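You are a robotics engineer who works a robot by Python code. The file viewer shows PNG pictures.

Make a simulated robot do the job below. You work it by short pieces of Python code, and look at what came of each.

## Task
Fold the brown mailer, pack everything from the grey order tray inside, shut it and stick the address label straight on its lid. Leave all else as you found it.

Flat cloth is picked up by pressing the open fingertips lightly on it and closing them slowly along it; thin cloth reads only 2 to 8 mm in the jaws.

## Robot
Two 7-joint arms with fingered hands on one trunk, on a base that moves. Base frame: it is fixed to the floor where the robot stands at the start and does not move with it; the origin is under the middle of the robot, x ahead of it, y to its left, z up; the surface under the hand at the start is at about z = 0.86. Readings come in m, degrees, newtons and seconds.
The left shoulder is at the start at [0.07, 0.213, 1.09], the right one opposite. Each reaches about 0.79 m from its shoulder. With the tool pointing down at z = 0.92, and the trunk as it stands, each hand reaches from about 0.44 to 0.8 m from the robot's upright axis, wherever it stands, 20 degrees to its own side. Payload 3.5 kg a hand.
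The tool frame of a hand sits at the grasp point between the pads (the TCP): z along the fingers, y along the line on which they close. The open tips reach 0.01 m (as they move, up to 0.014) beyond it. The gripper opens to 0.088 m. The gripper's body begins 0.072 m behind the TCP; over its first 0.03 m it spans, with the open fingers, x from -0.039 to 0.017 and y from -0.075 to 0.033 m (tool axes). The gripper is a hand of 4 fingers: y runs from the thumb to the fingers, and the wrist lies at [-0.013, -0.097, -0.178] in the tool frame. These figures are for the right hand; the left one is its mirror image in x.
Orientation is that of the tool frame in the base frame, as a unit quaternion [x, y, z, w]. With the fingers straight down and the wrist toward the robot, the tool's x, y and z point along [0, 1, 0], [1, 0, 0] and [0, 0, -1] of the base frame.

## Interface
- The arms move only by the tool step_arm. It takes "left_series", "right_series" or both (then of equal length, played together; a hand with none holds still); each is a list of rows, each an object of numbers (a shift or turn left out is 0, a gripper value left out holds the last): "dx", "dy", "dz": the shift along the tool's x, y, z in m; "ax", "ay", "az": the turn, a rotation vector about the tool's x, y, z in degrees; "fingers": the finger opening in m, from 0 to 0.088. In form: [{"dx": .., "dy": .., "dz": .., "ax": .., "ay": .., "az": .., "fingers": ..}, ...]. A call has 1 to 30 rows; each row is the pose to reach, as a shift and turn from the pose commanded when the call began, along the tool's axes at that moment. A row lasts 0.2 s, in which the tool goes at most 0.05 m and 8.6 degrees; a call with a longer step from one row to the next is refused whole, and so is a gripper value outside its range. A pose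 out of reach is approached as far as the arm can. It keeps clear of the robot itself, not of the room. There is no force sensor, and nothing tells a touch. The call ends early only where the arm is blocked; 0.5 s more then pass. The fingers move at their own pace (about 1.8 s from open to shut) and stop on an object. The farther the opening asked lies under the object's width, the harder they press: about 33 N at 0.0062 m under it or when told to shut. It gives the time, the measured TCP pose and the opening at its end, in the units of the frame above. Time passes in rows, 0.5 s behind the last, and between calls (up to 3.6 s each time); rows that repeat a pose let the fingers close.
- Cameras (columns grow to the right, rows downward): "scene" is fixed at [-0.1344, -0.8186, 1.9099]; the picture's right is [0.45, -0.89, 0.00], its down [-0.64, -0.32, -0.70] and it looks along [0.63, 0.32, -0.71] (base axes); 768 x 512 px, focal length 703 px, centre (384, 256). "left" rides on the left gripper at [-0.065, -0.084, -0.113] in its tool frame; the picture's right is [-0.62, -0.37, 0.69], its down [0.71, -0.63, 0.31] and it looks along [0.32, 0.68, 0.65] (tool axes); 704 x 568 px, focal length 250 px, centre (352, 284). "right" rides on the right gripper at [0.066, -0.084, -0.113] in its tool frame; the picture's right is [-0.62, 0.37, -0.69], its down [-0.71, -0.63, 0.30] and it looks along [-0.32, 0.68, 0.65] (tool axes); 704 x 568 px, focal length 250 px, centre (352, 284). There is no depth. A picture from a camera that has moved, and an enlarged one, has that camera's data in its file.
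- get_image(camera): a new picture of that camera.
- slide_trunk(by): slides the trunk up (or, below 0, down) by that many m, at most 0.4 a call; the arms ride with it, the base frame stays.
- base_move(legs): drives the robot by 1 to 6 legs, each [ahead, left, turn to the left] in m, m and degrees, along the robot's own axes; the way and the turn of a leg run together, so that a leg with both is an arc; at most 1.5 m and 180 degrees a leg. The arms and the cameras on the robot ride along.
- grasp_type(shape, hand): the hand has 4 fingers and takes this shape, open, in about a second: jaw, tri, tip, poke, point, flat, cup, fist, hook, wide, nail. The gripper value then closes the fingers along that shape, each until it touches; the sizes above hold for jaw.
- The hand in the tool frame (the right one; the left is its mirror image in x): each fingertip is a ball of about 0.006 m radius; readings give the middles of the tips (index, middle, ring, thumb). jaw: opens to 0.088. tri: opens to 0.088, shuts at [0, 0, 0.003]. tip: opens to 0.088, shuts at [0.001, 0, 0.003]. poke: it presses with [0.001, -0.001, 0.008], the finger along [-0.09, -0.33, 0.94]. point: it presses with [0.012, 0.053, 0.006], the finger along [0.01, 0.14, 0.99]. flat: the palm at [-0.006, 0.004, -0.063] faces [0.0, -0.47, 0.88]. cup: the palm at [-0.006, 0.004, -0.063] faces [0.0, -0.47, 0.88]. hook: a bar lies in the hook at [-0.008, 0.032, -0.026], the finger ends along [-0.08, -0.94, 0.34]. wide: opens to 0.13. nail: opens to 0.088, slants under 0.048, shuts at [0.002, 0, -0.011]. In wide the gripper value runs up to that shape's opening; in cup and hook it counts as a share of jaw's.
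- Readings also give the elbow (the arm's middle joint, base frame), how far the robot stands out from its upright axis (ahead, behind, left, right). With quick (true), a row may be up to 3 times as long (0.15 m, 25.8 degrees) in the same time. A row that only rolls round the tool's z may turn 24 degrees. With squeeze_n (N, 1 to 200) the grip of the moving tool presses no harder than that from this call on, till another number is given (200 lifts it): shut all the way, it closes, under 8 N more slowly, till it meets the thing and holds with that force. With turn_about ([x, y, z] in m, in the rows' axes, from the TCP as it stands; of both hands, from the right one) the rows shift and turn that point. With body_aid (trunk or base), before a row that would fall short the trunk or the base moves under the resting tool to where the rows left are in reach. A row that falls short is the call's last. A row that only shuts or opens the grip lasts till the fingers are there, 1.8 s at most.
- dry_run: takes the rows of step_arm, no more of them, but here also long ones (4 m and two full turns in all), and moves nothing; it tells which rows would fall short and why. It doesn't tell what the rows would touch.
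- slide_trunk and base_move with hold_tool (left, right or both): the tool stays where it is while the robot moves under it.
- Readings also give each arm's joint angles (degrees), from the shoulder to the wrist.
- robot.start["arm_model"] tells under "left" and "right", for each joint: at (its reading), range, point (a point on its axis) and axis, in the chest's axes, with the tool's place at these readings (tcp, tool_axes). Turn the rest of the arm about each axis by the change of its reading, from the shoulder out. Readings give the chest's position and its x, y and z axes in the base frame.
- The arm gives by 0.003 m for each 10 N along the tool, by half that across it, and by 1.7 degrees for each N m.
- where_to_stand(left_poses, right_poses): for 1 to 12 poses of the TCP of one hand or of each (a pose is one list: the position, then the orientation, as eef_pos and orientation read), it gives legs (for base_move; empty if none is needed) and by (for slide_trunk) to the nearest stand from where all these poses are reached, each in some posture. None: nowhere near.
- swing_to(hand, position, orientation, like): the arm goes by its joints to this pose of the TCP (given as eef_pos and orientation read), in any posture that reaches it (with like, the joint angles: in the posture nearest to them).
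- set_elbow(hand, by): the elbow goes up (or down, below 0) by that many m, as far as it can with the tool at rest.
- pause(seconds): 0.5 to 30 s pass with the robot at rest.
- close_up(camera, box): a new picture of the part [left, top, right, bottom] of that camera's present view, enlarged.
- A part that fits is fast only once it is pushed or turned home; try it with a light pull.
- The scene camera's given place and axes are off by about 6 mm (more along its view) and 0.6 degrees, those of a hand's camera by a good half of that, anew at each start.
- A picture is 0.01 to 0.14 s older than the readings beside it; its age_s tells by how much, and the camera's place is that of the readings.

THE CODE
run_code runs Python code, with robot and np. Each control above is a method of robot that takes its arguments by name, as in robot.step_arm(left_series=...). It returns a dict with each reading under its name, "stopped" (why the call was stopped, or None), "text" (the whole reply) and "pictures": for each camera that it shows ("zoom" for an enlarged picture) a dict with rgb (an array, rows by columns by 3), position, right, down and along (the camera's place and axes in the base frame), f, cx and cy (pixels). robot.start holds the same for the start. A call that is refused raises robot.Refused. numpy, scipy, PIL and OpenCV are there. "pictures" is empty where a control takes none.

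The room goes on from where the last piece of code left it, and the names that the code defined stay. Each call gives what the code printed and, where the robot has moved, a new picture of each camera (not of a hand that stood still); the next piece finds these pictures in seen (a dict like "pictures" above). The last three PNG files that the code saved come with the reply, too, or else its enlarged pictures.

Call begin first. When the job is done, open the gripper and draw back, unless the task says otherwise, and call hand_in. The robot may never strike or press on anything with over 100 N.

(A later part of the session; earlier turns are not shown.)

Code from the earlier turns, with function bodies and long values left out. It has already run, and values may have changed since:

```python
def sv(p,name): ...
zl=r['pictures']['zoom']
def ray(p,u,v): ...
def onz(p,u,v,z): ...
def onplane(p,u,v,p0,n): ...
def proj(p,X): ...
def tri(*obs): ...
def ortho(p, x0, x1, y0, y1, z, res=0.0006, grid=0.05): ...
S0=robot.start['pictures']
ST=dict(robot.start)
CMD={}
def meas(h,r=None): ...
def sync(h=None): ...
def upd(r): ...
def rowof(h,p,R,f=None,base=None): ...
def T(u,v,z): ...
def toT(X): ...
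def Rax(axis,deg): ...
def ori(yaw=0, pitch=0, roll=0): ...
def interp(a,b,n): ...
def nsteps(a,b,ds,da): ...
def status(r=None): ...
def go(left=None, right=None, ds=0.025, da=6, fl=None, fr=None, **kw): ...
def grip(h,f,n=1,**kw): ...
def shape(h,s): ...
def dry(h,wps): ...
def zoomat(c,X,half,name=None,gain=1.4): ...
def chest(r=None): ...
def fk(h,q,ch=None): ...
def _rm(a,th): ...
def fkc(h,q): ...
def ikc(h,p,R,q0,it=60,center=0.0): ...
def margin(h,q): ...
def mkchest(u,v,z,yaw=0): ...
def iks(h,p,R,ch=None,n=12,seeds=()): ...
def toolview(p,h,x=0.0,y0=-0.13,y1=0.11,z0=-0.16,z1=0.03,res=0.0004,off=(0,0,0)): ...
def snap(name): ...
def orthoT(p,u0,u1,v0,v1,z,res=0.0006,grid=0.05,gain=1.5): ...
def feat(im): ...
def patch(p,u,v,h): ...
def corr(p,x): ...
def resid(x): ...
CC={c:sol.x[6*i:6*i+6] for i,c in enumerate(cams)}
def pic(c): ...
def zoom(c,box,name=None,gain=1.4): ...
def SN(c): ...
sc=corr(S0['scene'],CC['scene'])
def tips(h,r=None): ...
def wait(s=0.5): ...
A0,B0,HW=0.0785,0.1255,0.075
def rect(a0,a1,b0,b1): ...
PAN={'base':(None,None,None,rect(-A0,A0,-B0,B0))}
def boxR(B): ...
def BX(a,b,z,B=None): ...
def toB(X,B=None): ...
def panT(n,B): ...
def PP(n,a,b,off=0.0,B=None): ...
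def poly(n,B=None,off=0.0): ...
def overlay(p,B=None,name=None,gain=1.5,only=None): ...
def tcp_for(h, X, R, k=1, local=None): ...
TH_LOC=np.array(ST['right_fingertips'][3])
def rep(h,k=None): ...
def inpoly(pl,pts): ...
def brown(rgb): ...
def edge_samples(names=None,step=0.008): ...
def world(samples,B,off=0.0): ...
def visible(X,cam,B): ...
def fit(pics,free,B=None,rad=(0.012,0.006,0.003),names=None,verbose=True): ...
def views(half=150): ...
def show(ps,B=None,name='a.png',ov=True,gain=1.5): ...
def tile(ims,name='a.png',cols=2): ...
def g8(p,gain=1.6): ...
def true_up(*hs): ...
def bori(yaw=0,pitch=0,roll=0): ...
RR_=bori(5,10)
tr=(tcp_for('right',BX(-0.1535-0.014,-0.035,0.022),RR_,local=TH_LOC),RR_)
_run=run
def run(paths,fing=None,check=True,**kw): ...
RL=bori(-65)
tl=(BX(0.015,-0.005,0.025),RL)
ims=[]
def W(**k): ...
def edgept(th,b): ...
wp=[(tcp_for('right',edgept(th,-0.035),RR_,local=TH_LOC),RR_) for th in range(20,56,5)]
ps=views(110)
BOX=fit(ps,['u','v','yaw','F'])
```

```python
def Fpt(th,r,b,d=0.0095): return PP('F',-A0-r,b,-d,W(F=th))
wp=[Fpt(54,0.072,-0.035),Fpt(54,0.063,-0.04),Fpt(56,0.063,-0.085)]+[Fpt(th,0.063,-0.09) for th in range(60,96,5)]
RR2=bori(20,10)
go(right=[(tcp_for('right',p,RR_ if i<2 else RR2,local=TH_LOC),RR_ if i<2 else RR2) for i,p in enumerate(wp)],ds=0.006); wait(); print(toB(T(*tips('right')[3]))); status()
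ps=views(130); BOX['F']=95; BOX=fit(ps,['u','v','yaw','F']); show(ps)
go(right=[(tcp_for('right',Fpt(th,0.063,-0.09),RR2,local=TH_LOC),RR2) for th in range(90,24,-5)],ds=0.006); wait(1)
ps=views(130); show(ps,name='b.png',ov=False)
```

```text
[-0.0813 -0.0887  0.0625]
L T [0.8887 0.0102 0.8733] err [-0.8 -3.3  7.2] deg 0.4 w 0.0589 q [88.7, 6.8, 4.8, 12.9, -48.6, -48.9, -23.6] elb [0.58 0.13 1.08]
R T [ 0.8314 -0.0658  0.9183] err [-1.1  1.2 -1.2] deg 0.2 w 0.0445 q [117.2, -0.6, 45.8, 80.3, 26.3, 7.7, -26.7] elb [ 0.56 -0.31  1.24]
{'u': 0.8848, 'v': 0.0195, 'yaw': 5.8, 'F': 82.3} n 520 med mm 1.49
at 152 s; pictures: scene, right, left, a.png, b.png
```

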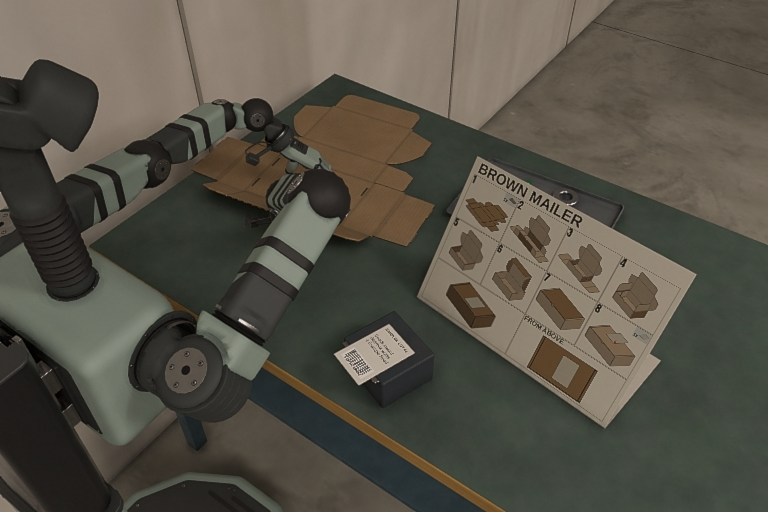

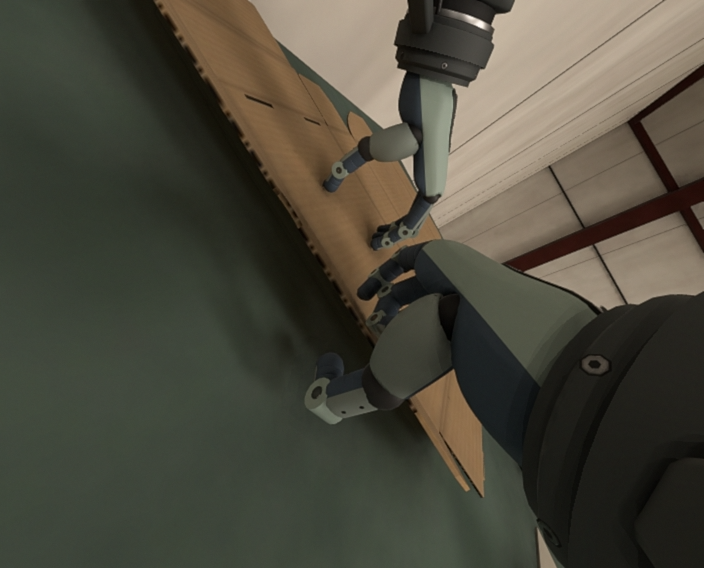

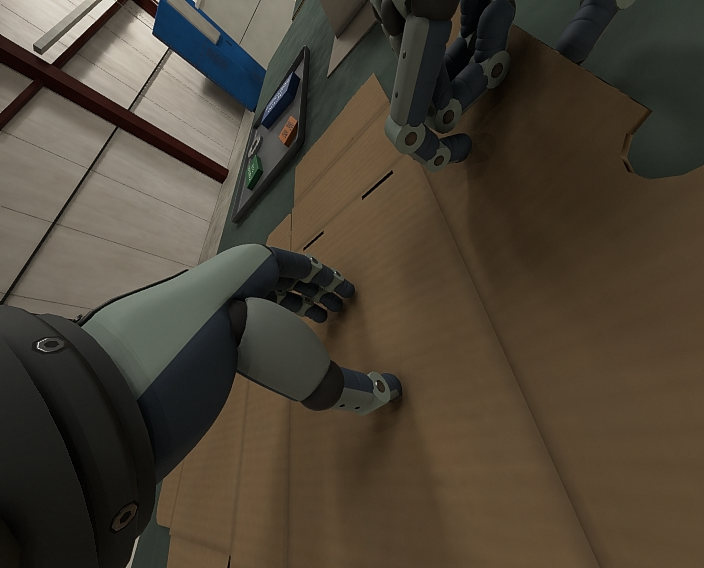

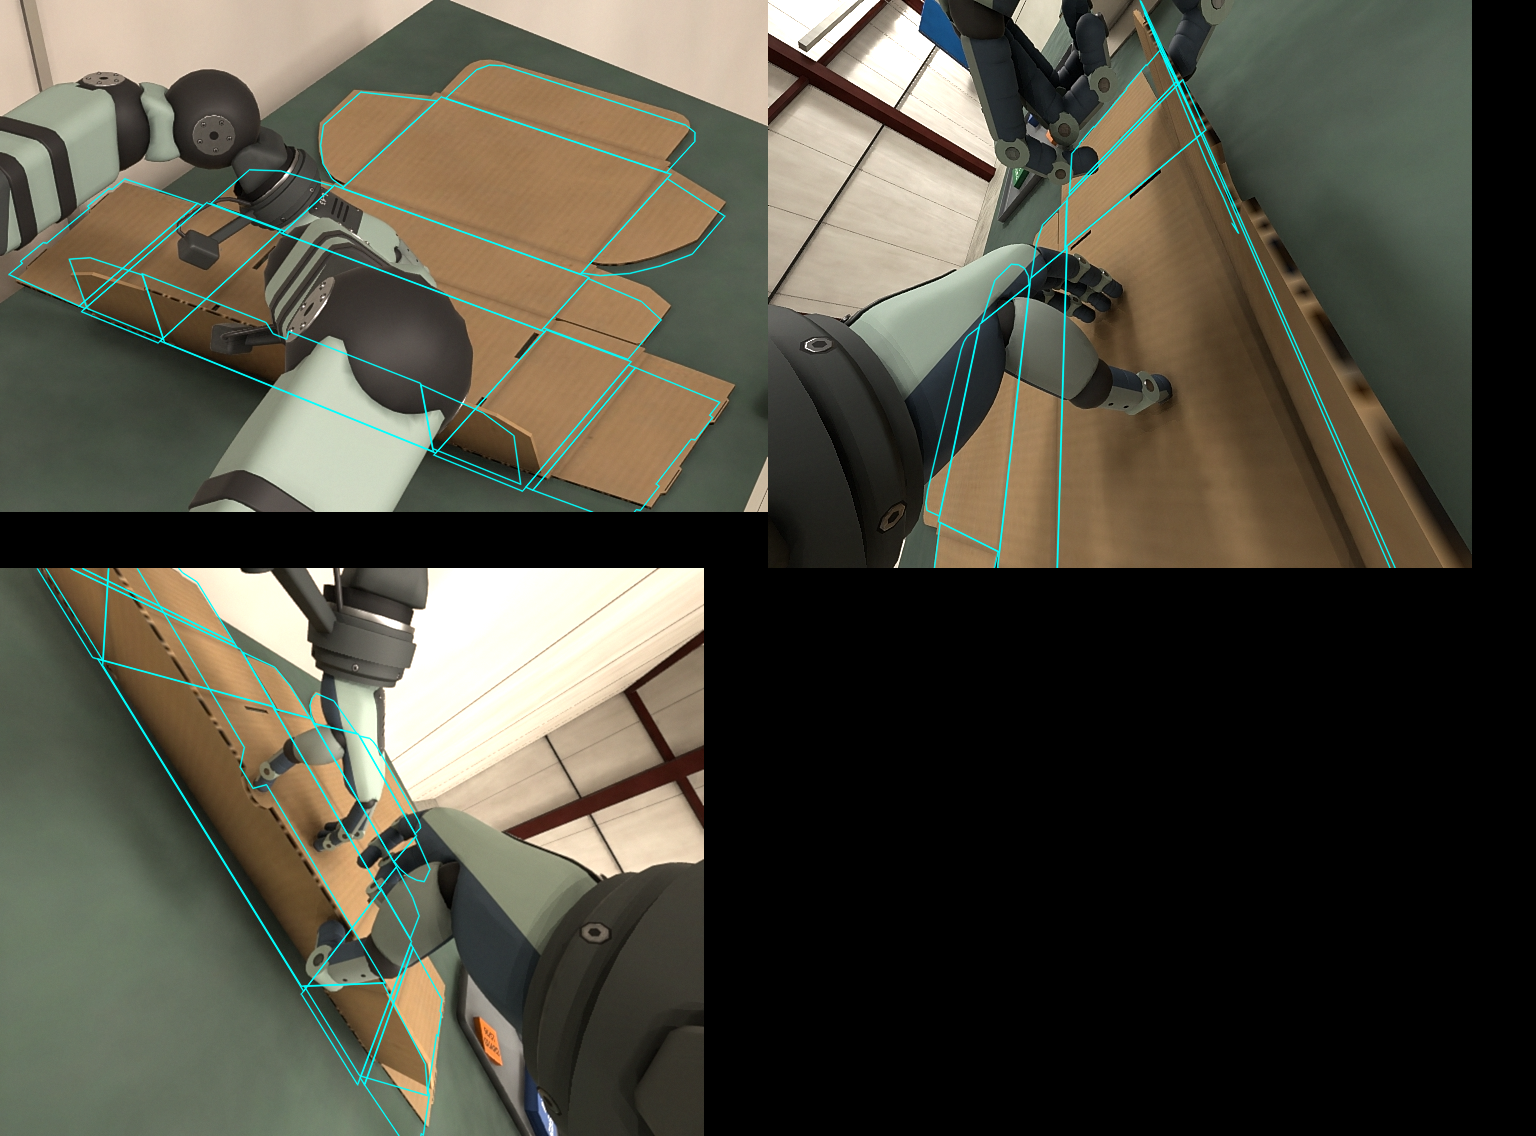

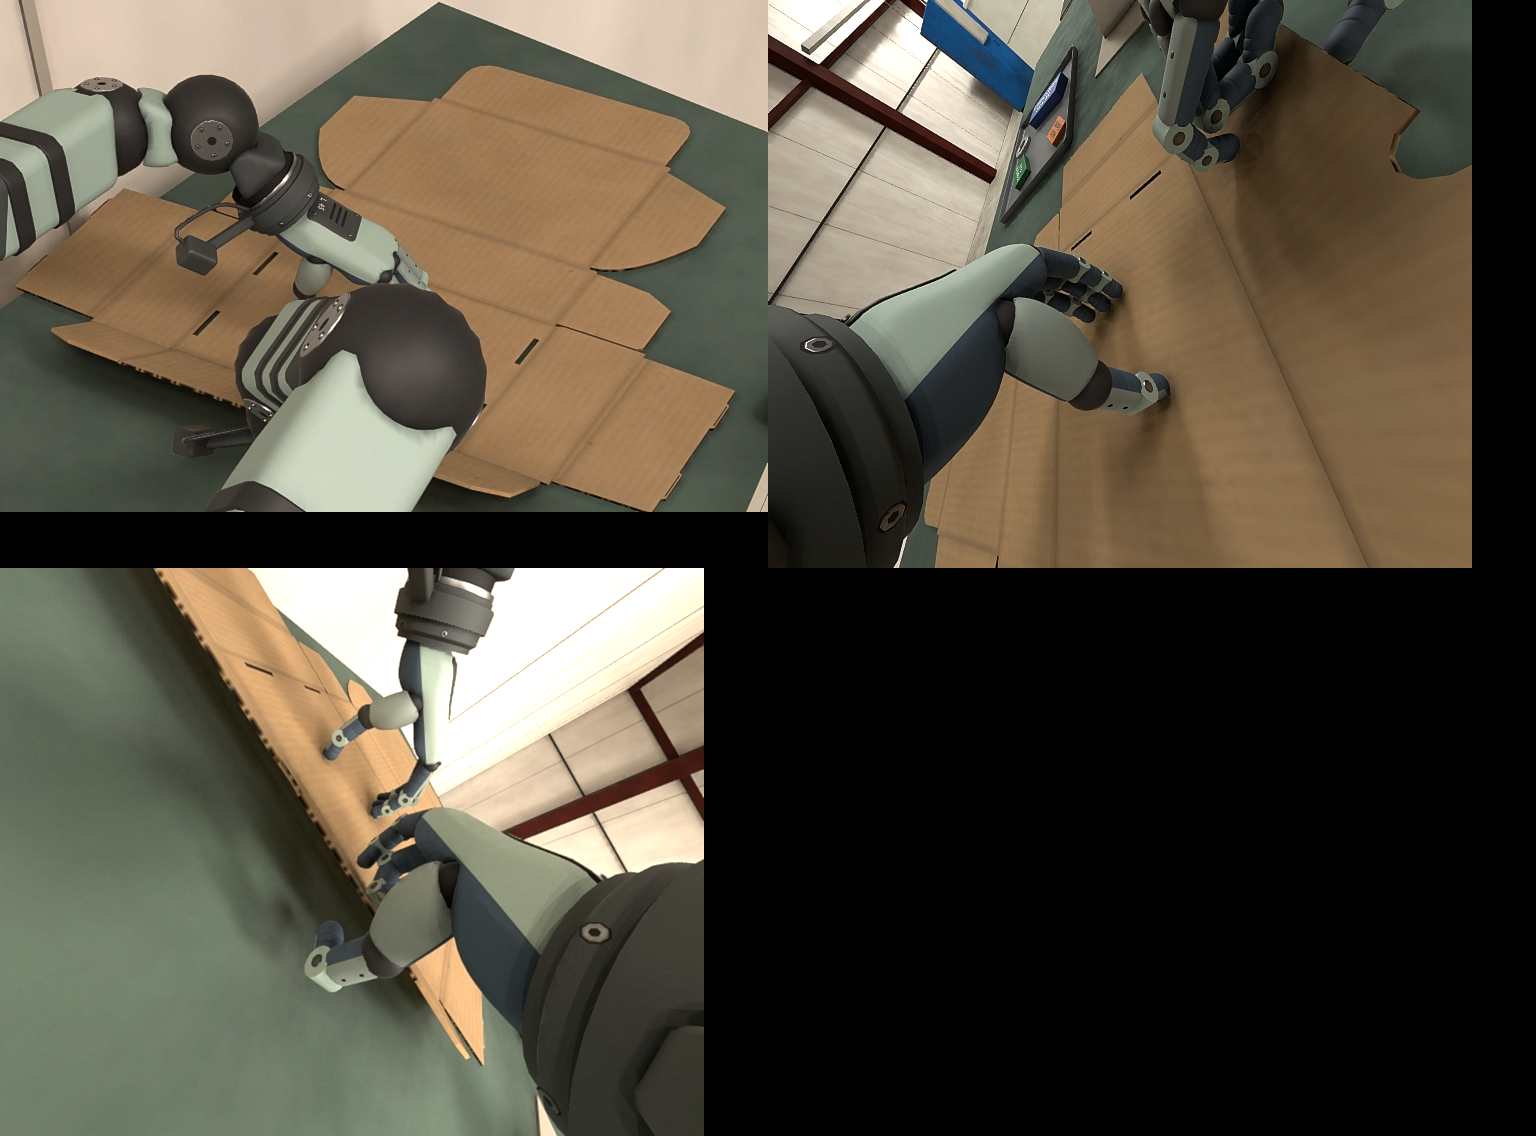

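```python
go(right=[(CMD['right'][0]+T(0.02,0,0.03),None),(CMD['right'][0]+T(0.0,-0.08,0.12),None)],ds=0.01); wait(1)
ps=views(150); BOX.update(F=45,yaw=9); BOX=fit(ps,['u','v','yaw','F'],rad=(0.02,0.012,0.006,0.003));  BOX=fit(ps,['u','v','yaw','F','eFL','eFR','B','lid'],rad=(0.006,0.003)); show(ps); rep('left')
```

```text
{'u': 0.8957, 'v': 0.0156, 'yaw': 8.6, 'F': 42.7} n 801 med mm 0.68
{'u': 0.8956, 'v': 0.0154, 'yaw': 8.6, 'F': 42.8, 'eFL': 1.6, 'eFR': -0.3, 'B': 0.4, 'lid': -0.4} n 794 med mm 0.61
l cmd [0.8894 0.0134 0.866 ] err [-0.1 -1.9  6. ] idx [ 0.9025 -0.0225  0.8697] mid [ 0.9148 -0.015   0.8696] thumb [0.8718 0.0429 0.8698] w 0.0581
at 158 s; pictures: scene, right, a.png
```

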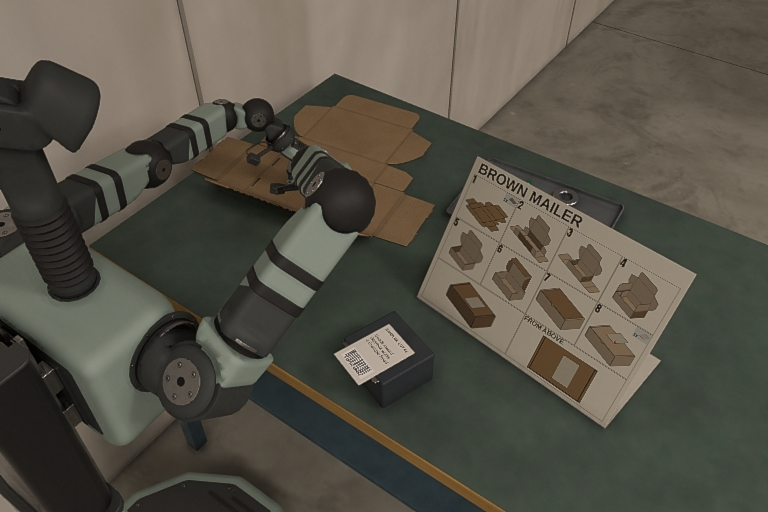

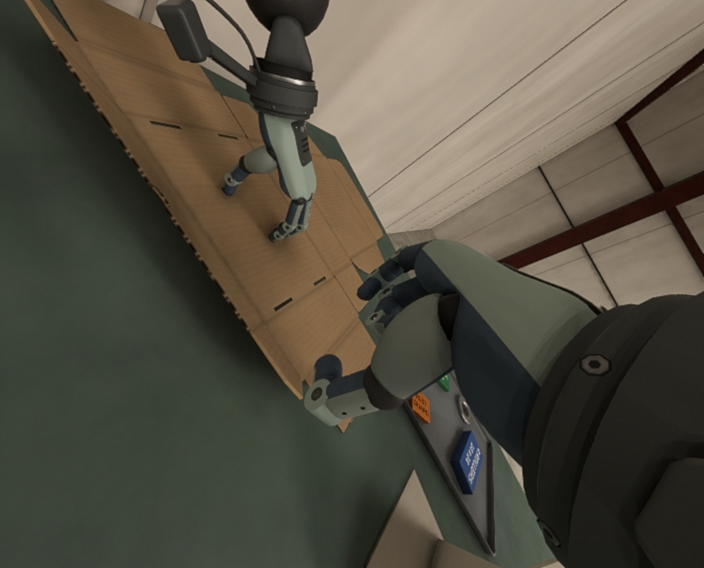

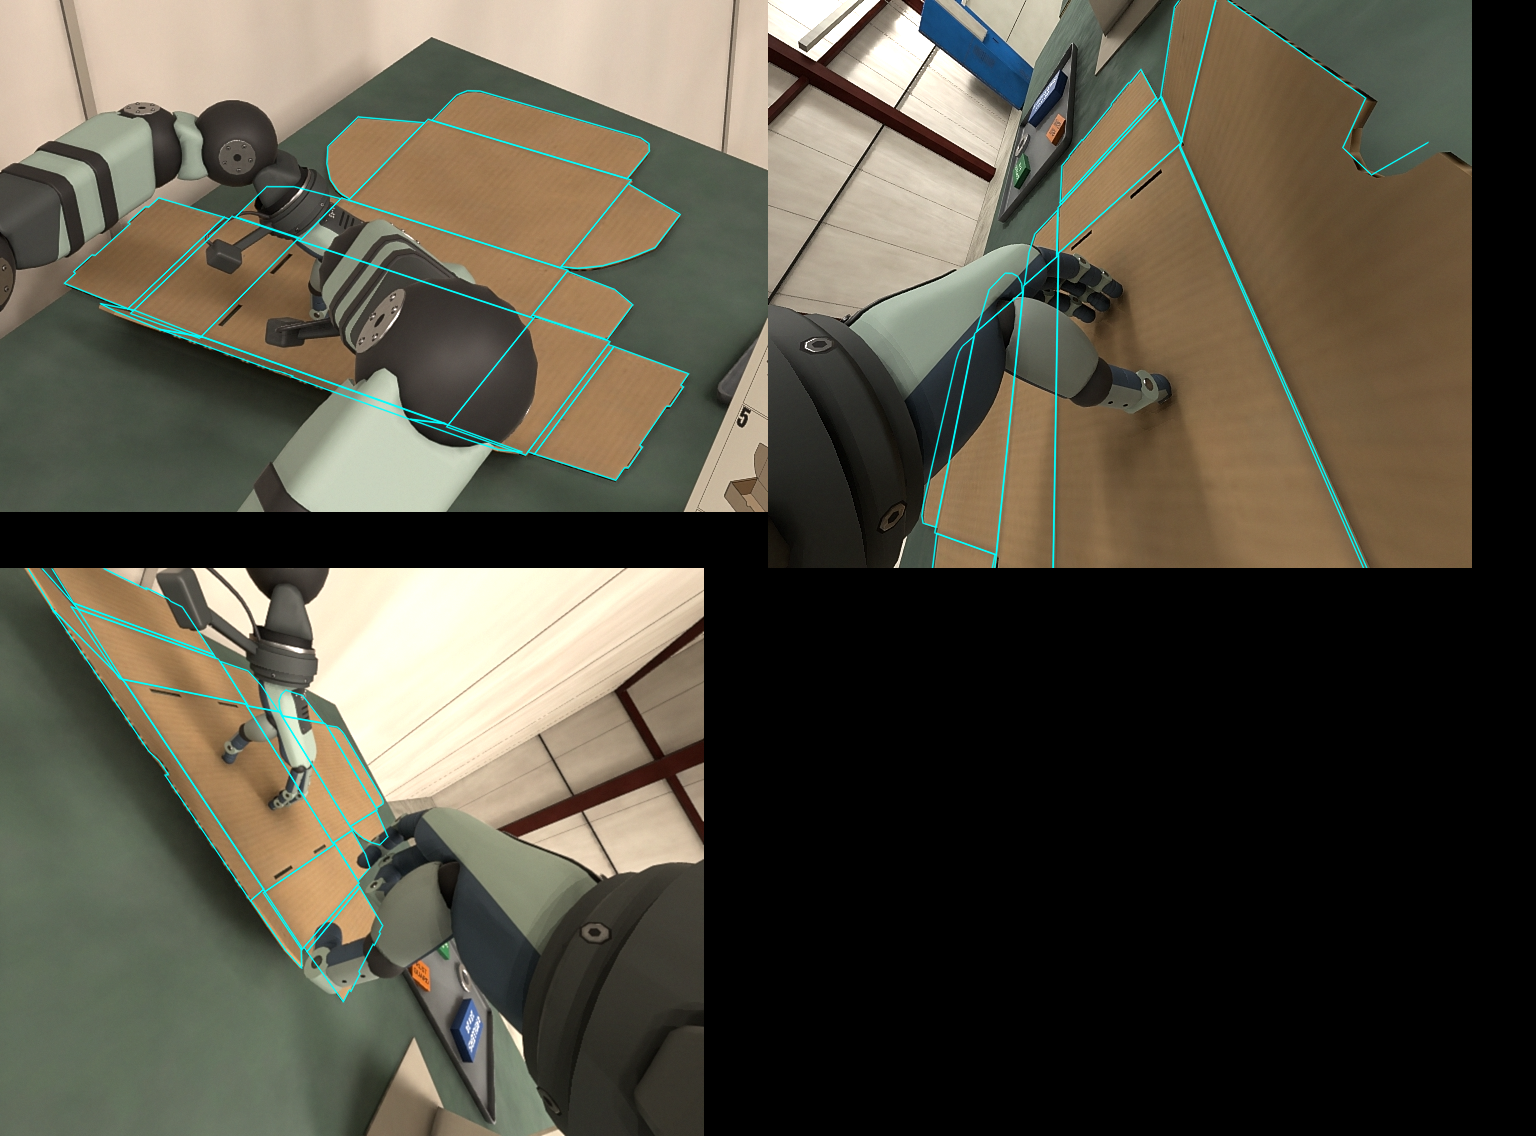

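```python
def _chain(pts,rs,name):
    out=[]
    for (a,b),r in zip(zip(pts[:-1],pts[1:]),rs):
        a=np.array(a,float);b=np.array(b,float); n=max(1,int(np.ceil(np.linalg.norm(b-a)/0.006)))
        out+=[(name,a+(b-a)*k/n,r) for k in range(n+1)]
    return out
def lerp3(w,tab):
    ws=sorted(tab); A=np.array([tab[k] for k in ws],float)
    return np.array([[np.interp(w,ws,A[:,i,j]) for j in range(A.shape[2])] for i in range(A.shape[1])])
JT={0:[(-.023,-.042),(-.015,-.015),(-.006,.003)],.03:[(-.032,-.044),(-.0296,-.015),(-.0205,.003)],.088:[(-.035,-.044),(-.0455,-.0175),(-.05,.001)]}
JI={0:[(.0125,-.031),(.0075,-.011),(.005,.004)],.03:[(.032,-.030),(.027,-.0096),(.021,.0036)],.088:[(.037,-.032),(.0445,-.012),(.049,.002)]}
JM={0:[(.027,-.026),(.0145,-.0055),(.005,.002)],.03:[(.0424,-.0296),(.033,-.006),(.021,.0034)],.088:[(.053,-.036),(.055,-.012),(.05,.003)]}
def handmodel(h,shp,w):
    S=[]; X={'idx':.005,'mid':-.009,'ring':-.023}; KN={'idx':(.006,.0265,-.0695),'mid':(-.010,.029,-.070),'ring':(-.027,.026,-.072)}
    curl=[(.0265,-.026),(.0025,-.027),(-.004,-.041)]
    def f3(x,l): return [(x,)+tuple(p) for p in l]
    if shp in('jaw','tri'): th=f3(0,lerp3(w,JT)); F={'idx':f3(.005,lerp3(w,JI)),'mid':f3(-.009,lerp3(w,JM)),'ring':f3(-.023,lerp3(w,JM)+[0,-.003])}
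    elif shp=='tip': th=f3(0,lerp3(w,JT)); F={'idx':f3(.002,lerp3(w,JI)),'mid':f3(-.009,curl),'ring':f3(-.022,curl)}
    elif shp=='nail':
        th=f3(0,lerp3(w,{0:[(-.033,-.044),(-.0245,-.0175),(-.0054,-.011)],.045:[(-.037,-.046),(-.0455,-.019),(-.029,-.011)]}))
        F={'idx':f3(.001,lerp3(w,{0:[(.031,-.03),(.0177,-.0135),(.004,-.01)],.045:[(.047,-.0375),(.039,-.0175),(.028,-.01)]})),'mid':f3(-.008,curl),'ring':f3(-.021,curl)}
    elif shp=='flat': th=[(.022,.003,-.058),(.032,.028,-.048),(.039,.045,-.04)]; F={'idx':[(.008,.052,-.04),(.009,.066,-.026),(.01,.078,-.016)],'mid':[(-.009,.058,-.04),(-.009,.075,-.025),(-.009,.088,-.015)],'ring':[(-.027,.055,-.043),(-.027,.069,-.028),(-.028,.08,-.018)]}
    elif shp=='point': th=[(.018,-.008,-.053),(.022,.015,-.033),(.016,.028,-.023)]; F={'idx':[(.008,.037,-.033),(.01,.0455,-.012),(.0103,.051,.002)],'mid':f3(-.009,[(.02,-.027),(0,-.027),(-.007,-.043)]),'ring':f3(-.021,curl)}
    elif shp=='poke': th=[(.006,-.031,-.044),(.009,-.009,-.023),(.01,0,-.032)]; F={'idx':f3(.002,[(.016,-.03),(.01,-.01),(.0036,.0037)]),'mid':f3(-.008,[(.033,-.027),(.008,-.022),(-.002,-.035)]),'ring':f3(-.021,curl)}
    elif shp=='wide': th=f3(.004,[(-.038,-.048),(-.056,-.023),(-.066,-.008)]); F={'idx':f3(.004,[(.054,-.045),(.065,-.026),(.069,-.012)]),'mid':f3(-.009,[(.063,-.048),(.071,-.025),(.069,-.01)]),'ring':f3(-.024,[(.061,-.05),(.069,-.027),(.067,-.012)])}
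    tb=(0,-.0255,-.0835)
    S+=_chain([tb,th[0]],[.012],'thumbbase')+_chain(th[:2],[.007],'thumb')+_chain(th[1:],[.006],'thumbtip')
    for k,l in F.items(): S+=_chain([KN[k],l[0],l[1]],[.007,.0065],k)+_chain(l[1:],[.006],k+'tip')
    for x in (.004,-.012,-.028): S+=_chain([(x*.7-.004,-.04,-.108),(x,-.005,-.088),(x,.024,-.073)],[.017,.011],'palm')
    ax=np.array([0,.605,.796]);c=np.array([-.013,-.0455,-.108]); e1=np.array([1.,0,0]);e2=np.cross(ax,e1)
    for d in (.008,.03):
        for t in np.arange(0,6.28,.45): S.append(('flange',c-ax*d+.029*(np.cos(t)*e1+np.sin(t)*e2),.009))
    S.append(('wrist',np.array([-.013,-.097,-.178]),.048))
    S+=_chain([(.071,-.093,-.122),(.045,-.075,-.135)],[.012],'cam')+[('cam',np.array([.071,-.093,-.122]),.027)]
    P=np.array([s[1] for s in S]); 
    if h=='left': P=P*[-1,1,1]
    return np.array([s[0] for s in S]),P,np.array([s[2] for s in S])
def pdist(pl,Q):
    pl=np.array(pl); d=np.full(len(Q),9.)
    for i in range(len(pl)):
        a,b=pl[i],pl[(i+1)%len(pl)]; t=np.clip((Q[:,:2]-a)@(b-a)/((b-a)@(b-a)),0,1)
        d=np.minimum(d,np.linalg.norm(Q[:,:2]-a-t[:,None]*(b-a),axis=1))
    d[inpoly(pl,Q[:,:2])]=0
    return np.hypot(d,np.maximum(np.abs(Q[:,2]+0.0015)-0.0015,0))
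OBST={}
def handpts(h,pose,shp=None,w=None):
    nm,P,r=handmodel(h,shp or ST[h+'_shape'],ST[h+'_gripper_width'] if w is None else w)
    return nm,pose[1].apply(P)+pose[0],r
def clear(h,pose,B=None,shp=None,w=None,lim=0.008,other=None):
    nm,X,r=handpts(h,pose,shp,w); out={}
    def add(o,d):
        for n in set(nm[d<lim]): out[f'{n}-{o}']=round(float(d[nm==n].min()*1000))
    B=B or BOX
    for n in PAN:
        R,t=panT(n,B); add(n,pdist(PAN[n][3],(X-t)@R)-r)
    XT=toT(X); add('table',np.where(XT[:,0]>0.48-r,XT[:,2]-0.86-r,9)); add('WALL',0.36-XT[:,1]-r-0.01)
    for n,Y in OBST.items(): add(n,np.linalg.norm(X[:,None]-Y[None],axis=2).min(1)-r-0.008)
    if other is not None:
        n2,X2,r2=other; add('HAND',(np.linalg.norm(X[:,None]-X2[None],axis=2)-r2[None]).min(1)-r)
    return out
L0c=corr(S0['left'],CC['left']);R0c=corr(S0['right'],CC['right']); zlc=corr(zl,CC['scene']); 
cA,cB,cC=[toT(onz(sc,u,v,.86)) for u,v in [(418,296),(605,428),(660,360)]]
cT=toT(tri((sc,478,157),(R0c,458,188))[0]); cD=toT(onz(L0c,572,25,.86)); print(cA,cB,cC,cT,cD)
dB=[toT(onz(zlc,u,v,.86)) for u,v in [(373,483),(596,352)]]; print('disp bottom',dB)
top=onplane(zlc,373,370,T(*dB[0]),T(1,0,0)); print(toT(top))
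for zt_ in (0.93,0.935): print([toT(onz(zlc,u,v,zt_)) for u,v in [(373,370),(604,243),(427,49),(202,170)]])
print('label',[toT(tri((zlc,a,b),(R0c,c,d))[0]) for a,b,c,d in [(157,240,265,314),(266,379,285,368),(517,236,342,332),(403,107,325,293)]])
```

```text
[ 0.7667 -0.366   0.86  ] [ 0.705  -0.7832  0.86  ] [ 0.8946 -0.8089  0.86  ] [ 0.9085 -0.3892  1.1244] [ 0.9518 -0.3958  0.86  ]
disp bottom [array([ 0.5185, -0.4572,  0.86  ]), array([ 0.6192, -0.4946,  0.86  ])]
[ 0.5185 -0.4569  0.9365]
[array([ 0.5221, -0.4544,  0.93  ]), array([ 0.6206, -0.4929,  0.93  ]), array([ 0.6602, -0.3828,  0.93  ]), array([ 0.5587, -0.3463,  0.93  ])]
[array([ 0.5194, -0.4563,  0.935 ]), array([ 0.6173, -0.4946,  0.935 ]), array([ 0.6567, -0.3851,  0.935 ]), array([ 0.5558, -0.3488,  0.935 ])]
label [array([ 0.5188, -0.3553,  0.9349]), array([ 0.4923, -0.4268,  0.9353]), array([ 0.6054, -0.4637,  0.9316]), array([ 0.6272, -0.394 ,  0.9341])]
at 158 s; pictures: none, as the robot has not moved
```

```python
def quad(a,b,c,d,st=0.012):
    a,b,c,d=[np.array(x,float) for x in (a,b,c,d)]
    n=int(np.linalg.norm(b-a)/st)+2;m=int(np.linalg.norm(d-a)/st)+2
    return np.array([T(*((a*(1-s)+b*s)*(1-t)+(d*(1-s)+c*s)*t)) for s in np.linspace(0,1,n) for t in np.linspace(0,1,m)])
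cT=np.array([0.865,-0.382,1.125]); cT2=cT+(cB-cA)
print('ridge seen at',proj(sc,T(*cT)),proj(sc,T(0.9085,-0.389,1.1244)))
cT=np.array([0.885,-0.386,1.125]); cT2=cT+(cB-cA)
OBST['CARD']=np.r_[quad(cA,cB,cT2,cT,0.02),quad(cD,cC,cT2,cT,0.03)]
D_=[(0.519,-0.456),(0.617,-0.495),(0.657,-0.385),(0.556,-0.349)]
OBST['DISP']=np.r_[quad(*[d+(0.935,) for d in D_]),quad((0.519,-0.355,.935),(0.492,-0.427,.935),(0.605,-0.464,.935),(0.627,-0.394,.935)),quad(D_[2]+(.935,),D_[3]+(.935,),D_[3]+(.86,),D_[2]+(.86,))]
BOX.update(eFL=0,eFR=0,B=0,lid=0)
go(left=[(CMD['left'][0]+T(0,0,0.03),None),(T(0.80,0.10,1.03),ori(-50))],right=[(None,None),(T(0.70,-0.14,1.03),ori(20,25))],ds=0.02); status()
shape('right','jaw'); grip('right',0.035)
Rp=bori(0,40); pin=PP('F',-A0-0.052,-0.05,-0.0015); pre=pin-Rp.apply([0,0,0.05])
print(clear('right',(pre,Rp)),clear('right',(pin,Rp)),dry('right',[(pre,Rp),(pin,Rp)]))
fin=pin+T(-0.2,0,0); print(dry('right',[(pre,Rp),(pin,Rp),(fin,ori(0,40))]))
for p_,R_ in [(pin,Rp),(fin,ori(0,40))]: print([(round(o[0]),o[1].round().astype(int).tolist(),o[2].round(2).tolist()) for o in iks('right',p_,R_)[:3]])
```

```text
ridge seen at [462.0686 167.4128] [477.8509 156.7463]
L T [0.7992 0.1008 1.0307] err [-0.8  0.8  0.6] deg 0.2 w 0.0615 q [132.8, -1.0, -36.1, 72.2, -70.1, -21.2, -17.7] elb [0.52 0.11 1.3 ]
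R T [ 0.7    -0.1382  1.0256] err [ 0.   1.8 -4.4] deg 0.4 w 0.0452 q [144.8, 16.0, 50.2, 131.1, 39.4, 34.4, -2.0] elb [ 0.47 -0.39  1.34]
{} {} every row is in reach
right hand would fall short: row 3 (row 3: joint 2, 5 at its end (1 is at the shoulder); short by 0.158 m and 7.0 degrees; the last pose is in reach with the trunk moved by 0.15 m; with body_aid the robot looks for a place from which the rows are in reach)
[(36, [80, 13, 69, 99, -21, 77, -92], [0.57, -0.37, 1.06]), (35, [71, 12, 73, 96, -45, 74, -121], [0.56, -0.36, 1.02]), (32, [88, 9, 68, 99, 20, 78, -50], [0.58, -0.35, 1.1])]
[]
at 164 s; pictures: scene, right, left
```

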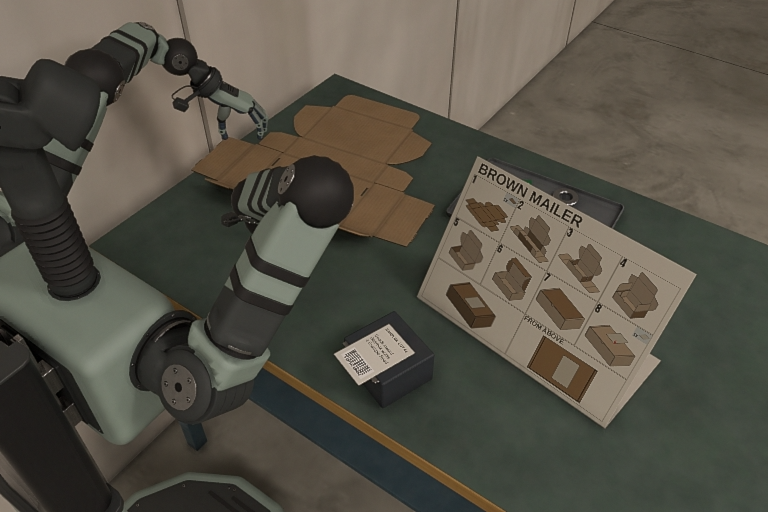

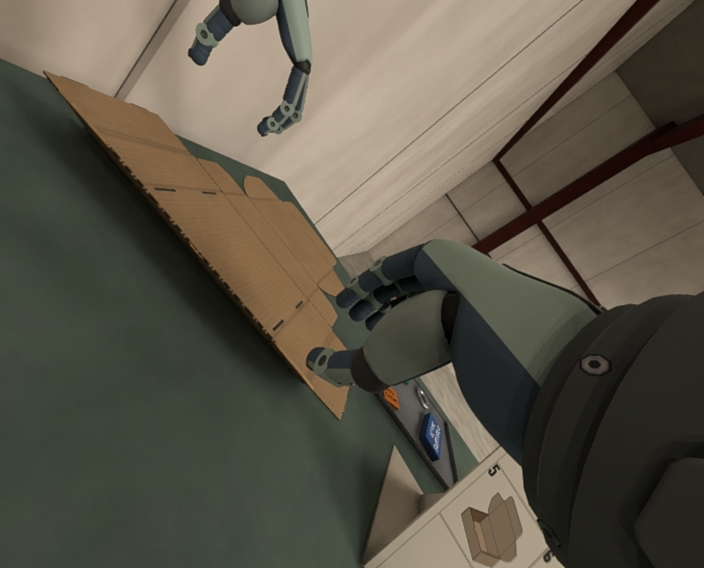

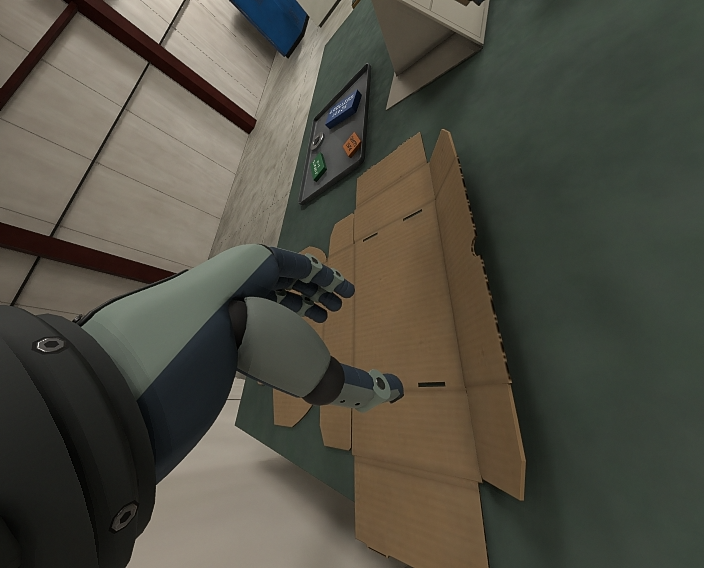

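```python
cT=np.array([0.9085,-0.389,1.125]); cT2=cT+(cB-cA)
OBST['CARD']=np.r_[quad(cA,cB,cT2,cT,0.02),quad(cD,cC,cT2,cT,0.03)]
go(right=(pre,Rp)); true_up('right'); go(right=(pin,Rp),ds=0.01); wait()
grip('right',0.0,squeeze_n=15); wait(); rep('right'); print(ST['right_fingertips'])
def carry(h,B1,B0=None,pose=None):
    # pose of a hand that holds the box, after the box goes from B0 to B1
    B0=B0 or BOX; p,R=pose or CMD[h]; dR=boxR(B1)*boxR(B0).inv()
    return T(B1['u'],B1['v'],B1['z'])+dR.apply(p-T(B0['u'],B0['v'],B0['z'])),dR*R
B1=W(yaw=0,v=0.0,u=BOX['u']); tg=carry('right',B1); print(dry('right',[tg]))
go(right=tg,ds=0.008,da=2); wait(); BOX=B1
ps=views(150); BOX=fit(ps,['u','v','yaw','F'],rad=(0.02,0.012,0.006,0.003)); show(ps)
```

```text
r cmd [ 0.7876 -0.0515  0.8969] err [-1.9 -1.9  0.8] idx [ 0.7897 -0.0476  0.8986] mid [ 0.7924 -0.0617  0.8983] thumb [ 0.7817 -0.0537  0.8917] w 0.0
[[0.005, 0.0043, 0.0024], [-0.0093, 0.0044, 0.003], [-0.0232, 0.0034, 0.0011], [0.0003, -0.007, 0.002]]
every row is in reach
{'u': 0.8905, 'v': 0.0097, 'yaw': 6.9, 'F': 36.6} n 764 med mm 0.87
at 175 s; pictures: scene, right, a.png
```

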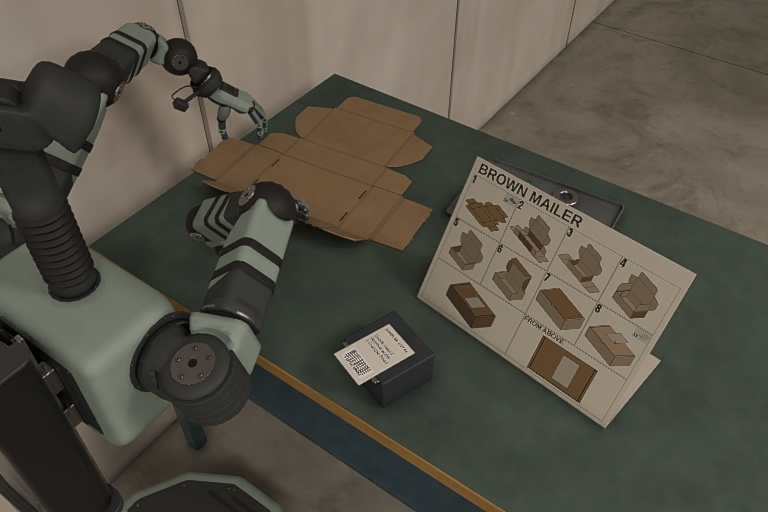

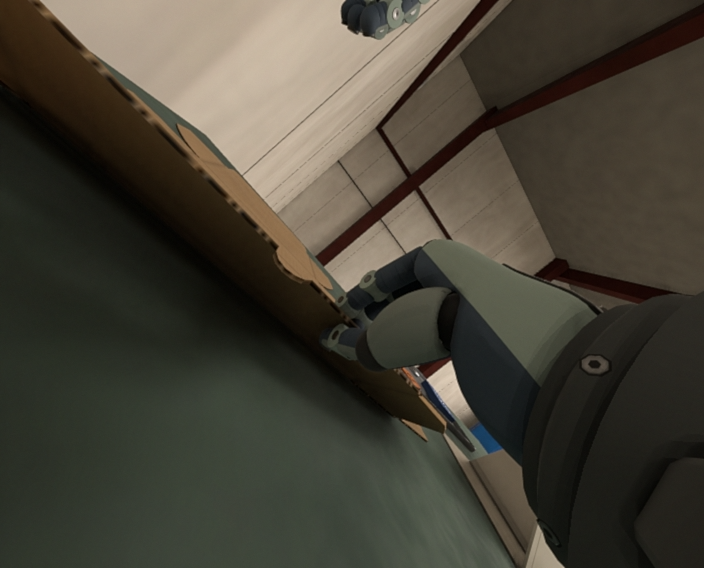

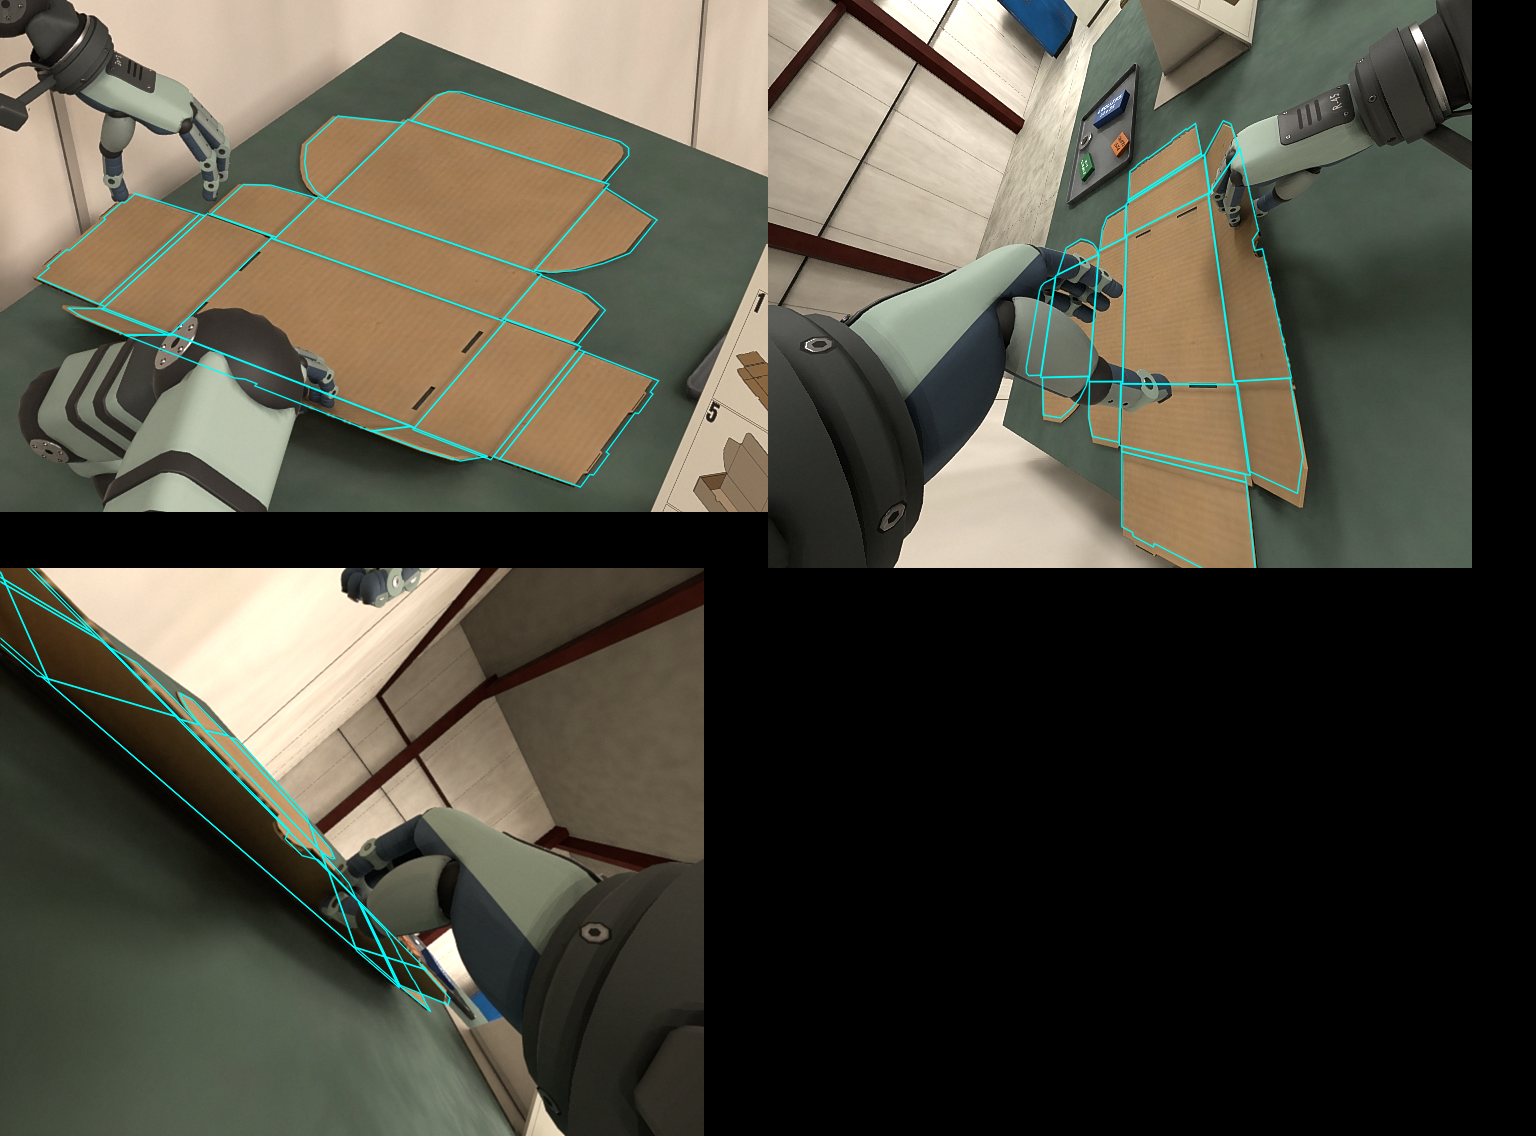

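```python
go(right=(CMD['right'][0]+T(0,-0.01,-0.001),None))
p_before=meas('right')[0]
r=upd(robot.base_move(legs=[[-0.2,0,0]])); sync(); print(r['robot x, y, heading'],r['stopped']); wait()
d=toT(meas('right')[0]-p_before); BOX['u']+=d[0]; BOX['v']+=d[1]-0.015; BOX['yaw']=0
ps=views(170); BOX=fit(ps,['u','v','yaw','F'],rad=(0.025,0.02,0.012,0.006,0.003)); show(ps)
```

```text
[-0.0133, -0.1207, -8.7] None
{'u': 0.6953, 'v': -0.0199, 'yaw': -4.0, 'F': 36.3} n 930 med mm 0.75
at 178 s; pictures: scene, right, left, a.png
```

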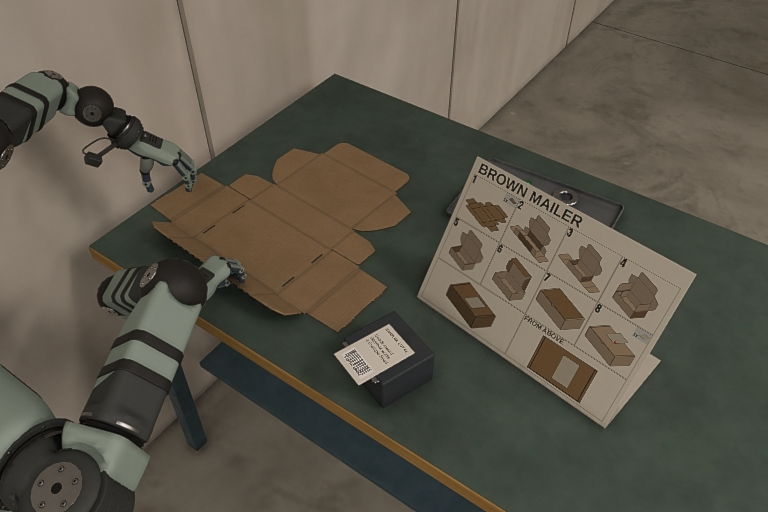

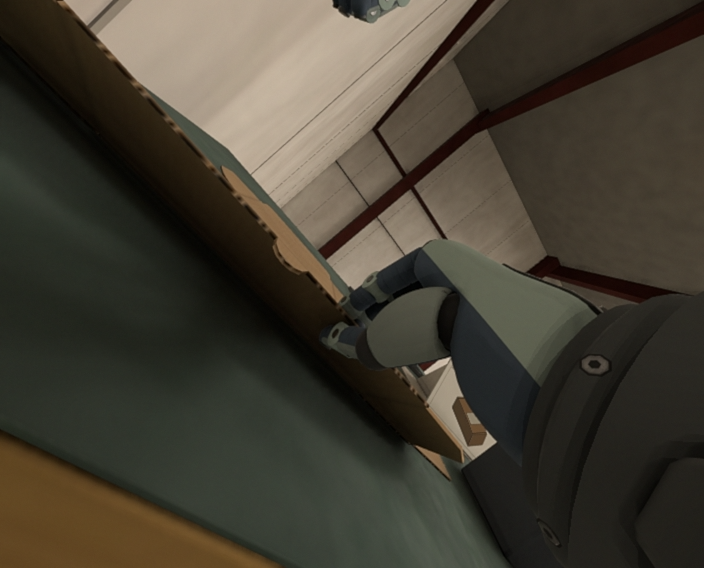

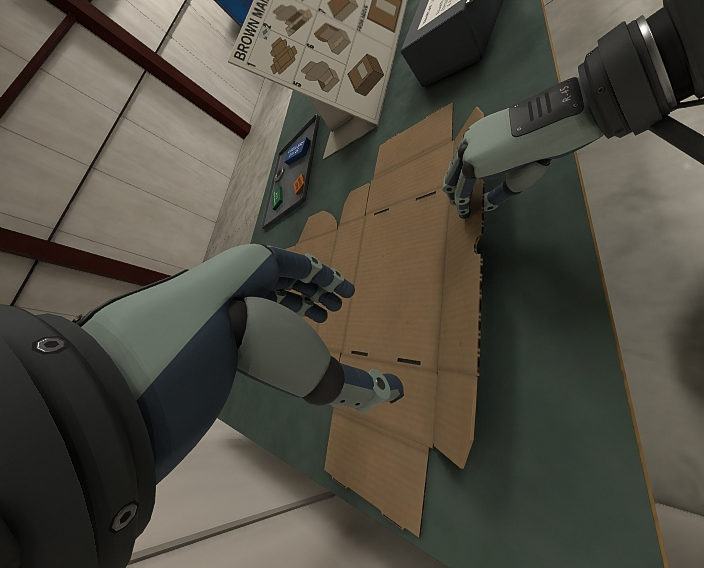

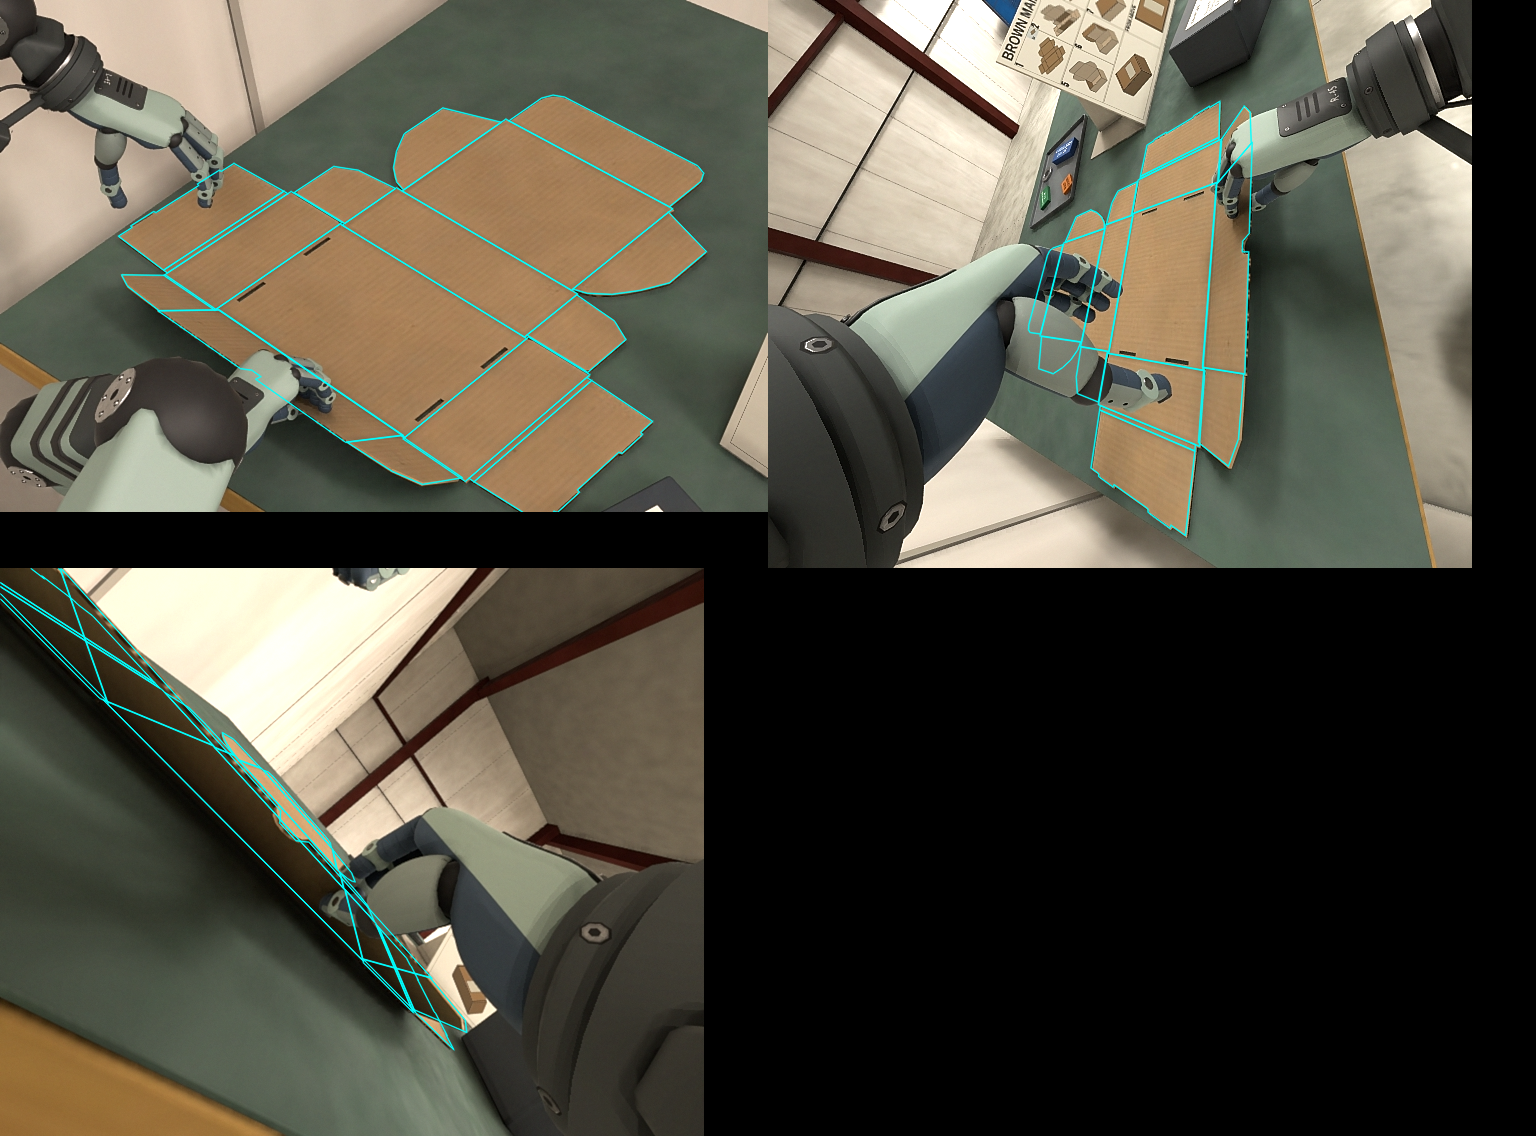

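```python
grip('right',0.035,squeeze_n=200); go(right=[(CMD['right'][0]-CMD['right'][1].apply([0,0,0.05]),None),(T(0.52,-0.13,0.98),ori(20,15))],ds=0.015)
r=upd(robot.base_move(legs=[[0.09,0,0]])); sync(); print(r['robot x, y, heading']); 
shape('right','flat'); wait(); status()
ps=views(170); BOX=fit(ps,['u','v','yaw','F'])
FL={'right':np.array([-0.009,0.088,-0.015]),'left':np.array([0.009,0.088,-0.015])}
def at(X,R,loc): return (np.array(X)-R.apply(loc),R)
hold=(BX(0.03,-0.01,0.003),bori(-60))
oth=handpts('left',hold,'jaw',0.06)
Rq=bori(20,10)
path=[(th,at(Fpt(th,0.058,-0.035,0.009),Rq,FL['right'])) for th in [15,30,45,60,75,90,105,120,130]]
for th,w in path: print(th,toT(w[0]),clear('right',w,W(F=max(th,BOX['F'])),other=oth))
print(clear('left',hold,W(F=130),'jaw',0.06,lim=0.015))
print(dry('right',[w for _,w in path]),dry('left',[hold]))
```

```text
Traceback (most recent call last):
  File "code37", line 2, in <module>
    grip('right',0.035,squeeze_n=200); go(right=[(CMD['right'][0]-CMD['right'][1].apply([0,0,0.05]),None),(T(0.52,-0.13,0.98),ori(20,15))],ds=0.015)
                                       ~~^^^^^^^^^^^^^^^^^^^^^^^^^^^^^^^^^^^^^^^^^^^^^^^^^^^^^^^^^^^^^^^^^^^^^^^^^^^^^^^^^^^^^^^^^^^^^^^^^^^^^^^^^^^
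  File "code8", line 48, in go
    return run(paths,fing={'left':fl,'right':fr},**kw)
  File "code28", line 8, in run
    if 'short' in t: raise RuntimeError('DRY: '+' | '.join(l for l in t.split('\n') if 'short' in l))
                     ^^^^^^^^^^^^^^^^^^^^^^^^^^^^^^^^^^^^^^^^^^^^^^^^^^^^^^^^^^^^^^^^^^^^^^^^^^^^^^^^
RuntimeError: DRY: right hand would fall short: row 2, 3, 4 (row 2: the arm would meet the robot's body; short by 0.011 m and 0.0 degrees; another posture of the arm reaches the last pose; with body_aid the robot looks for a place from which the rows are in reach)
at 180 s; pictures: scene, right
```

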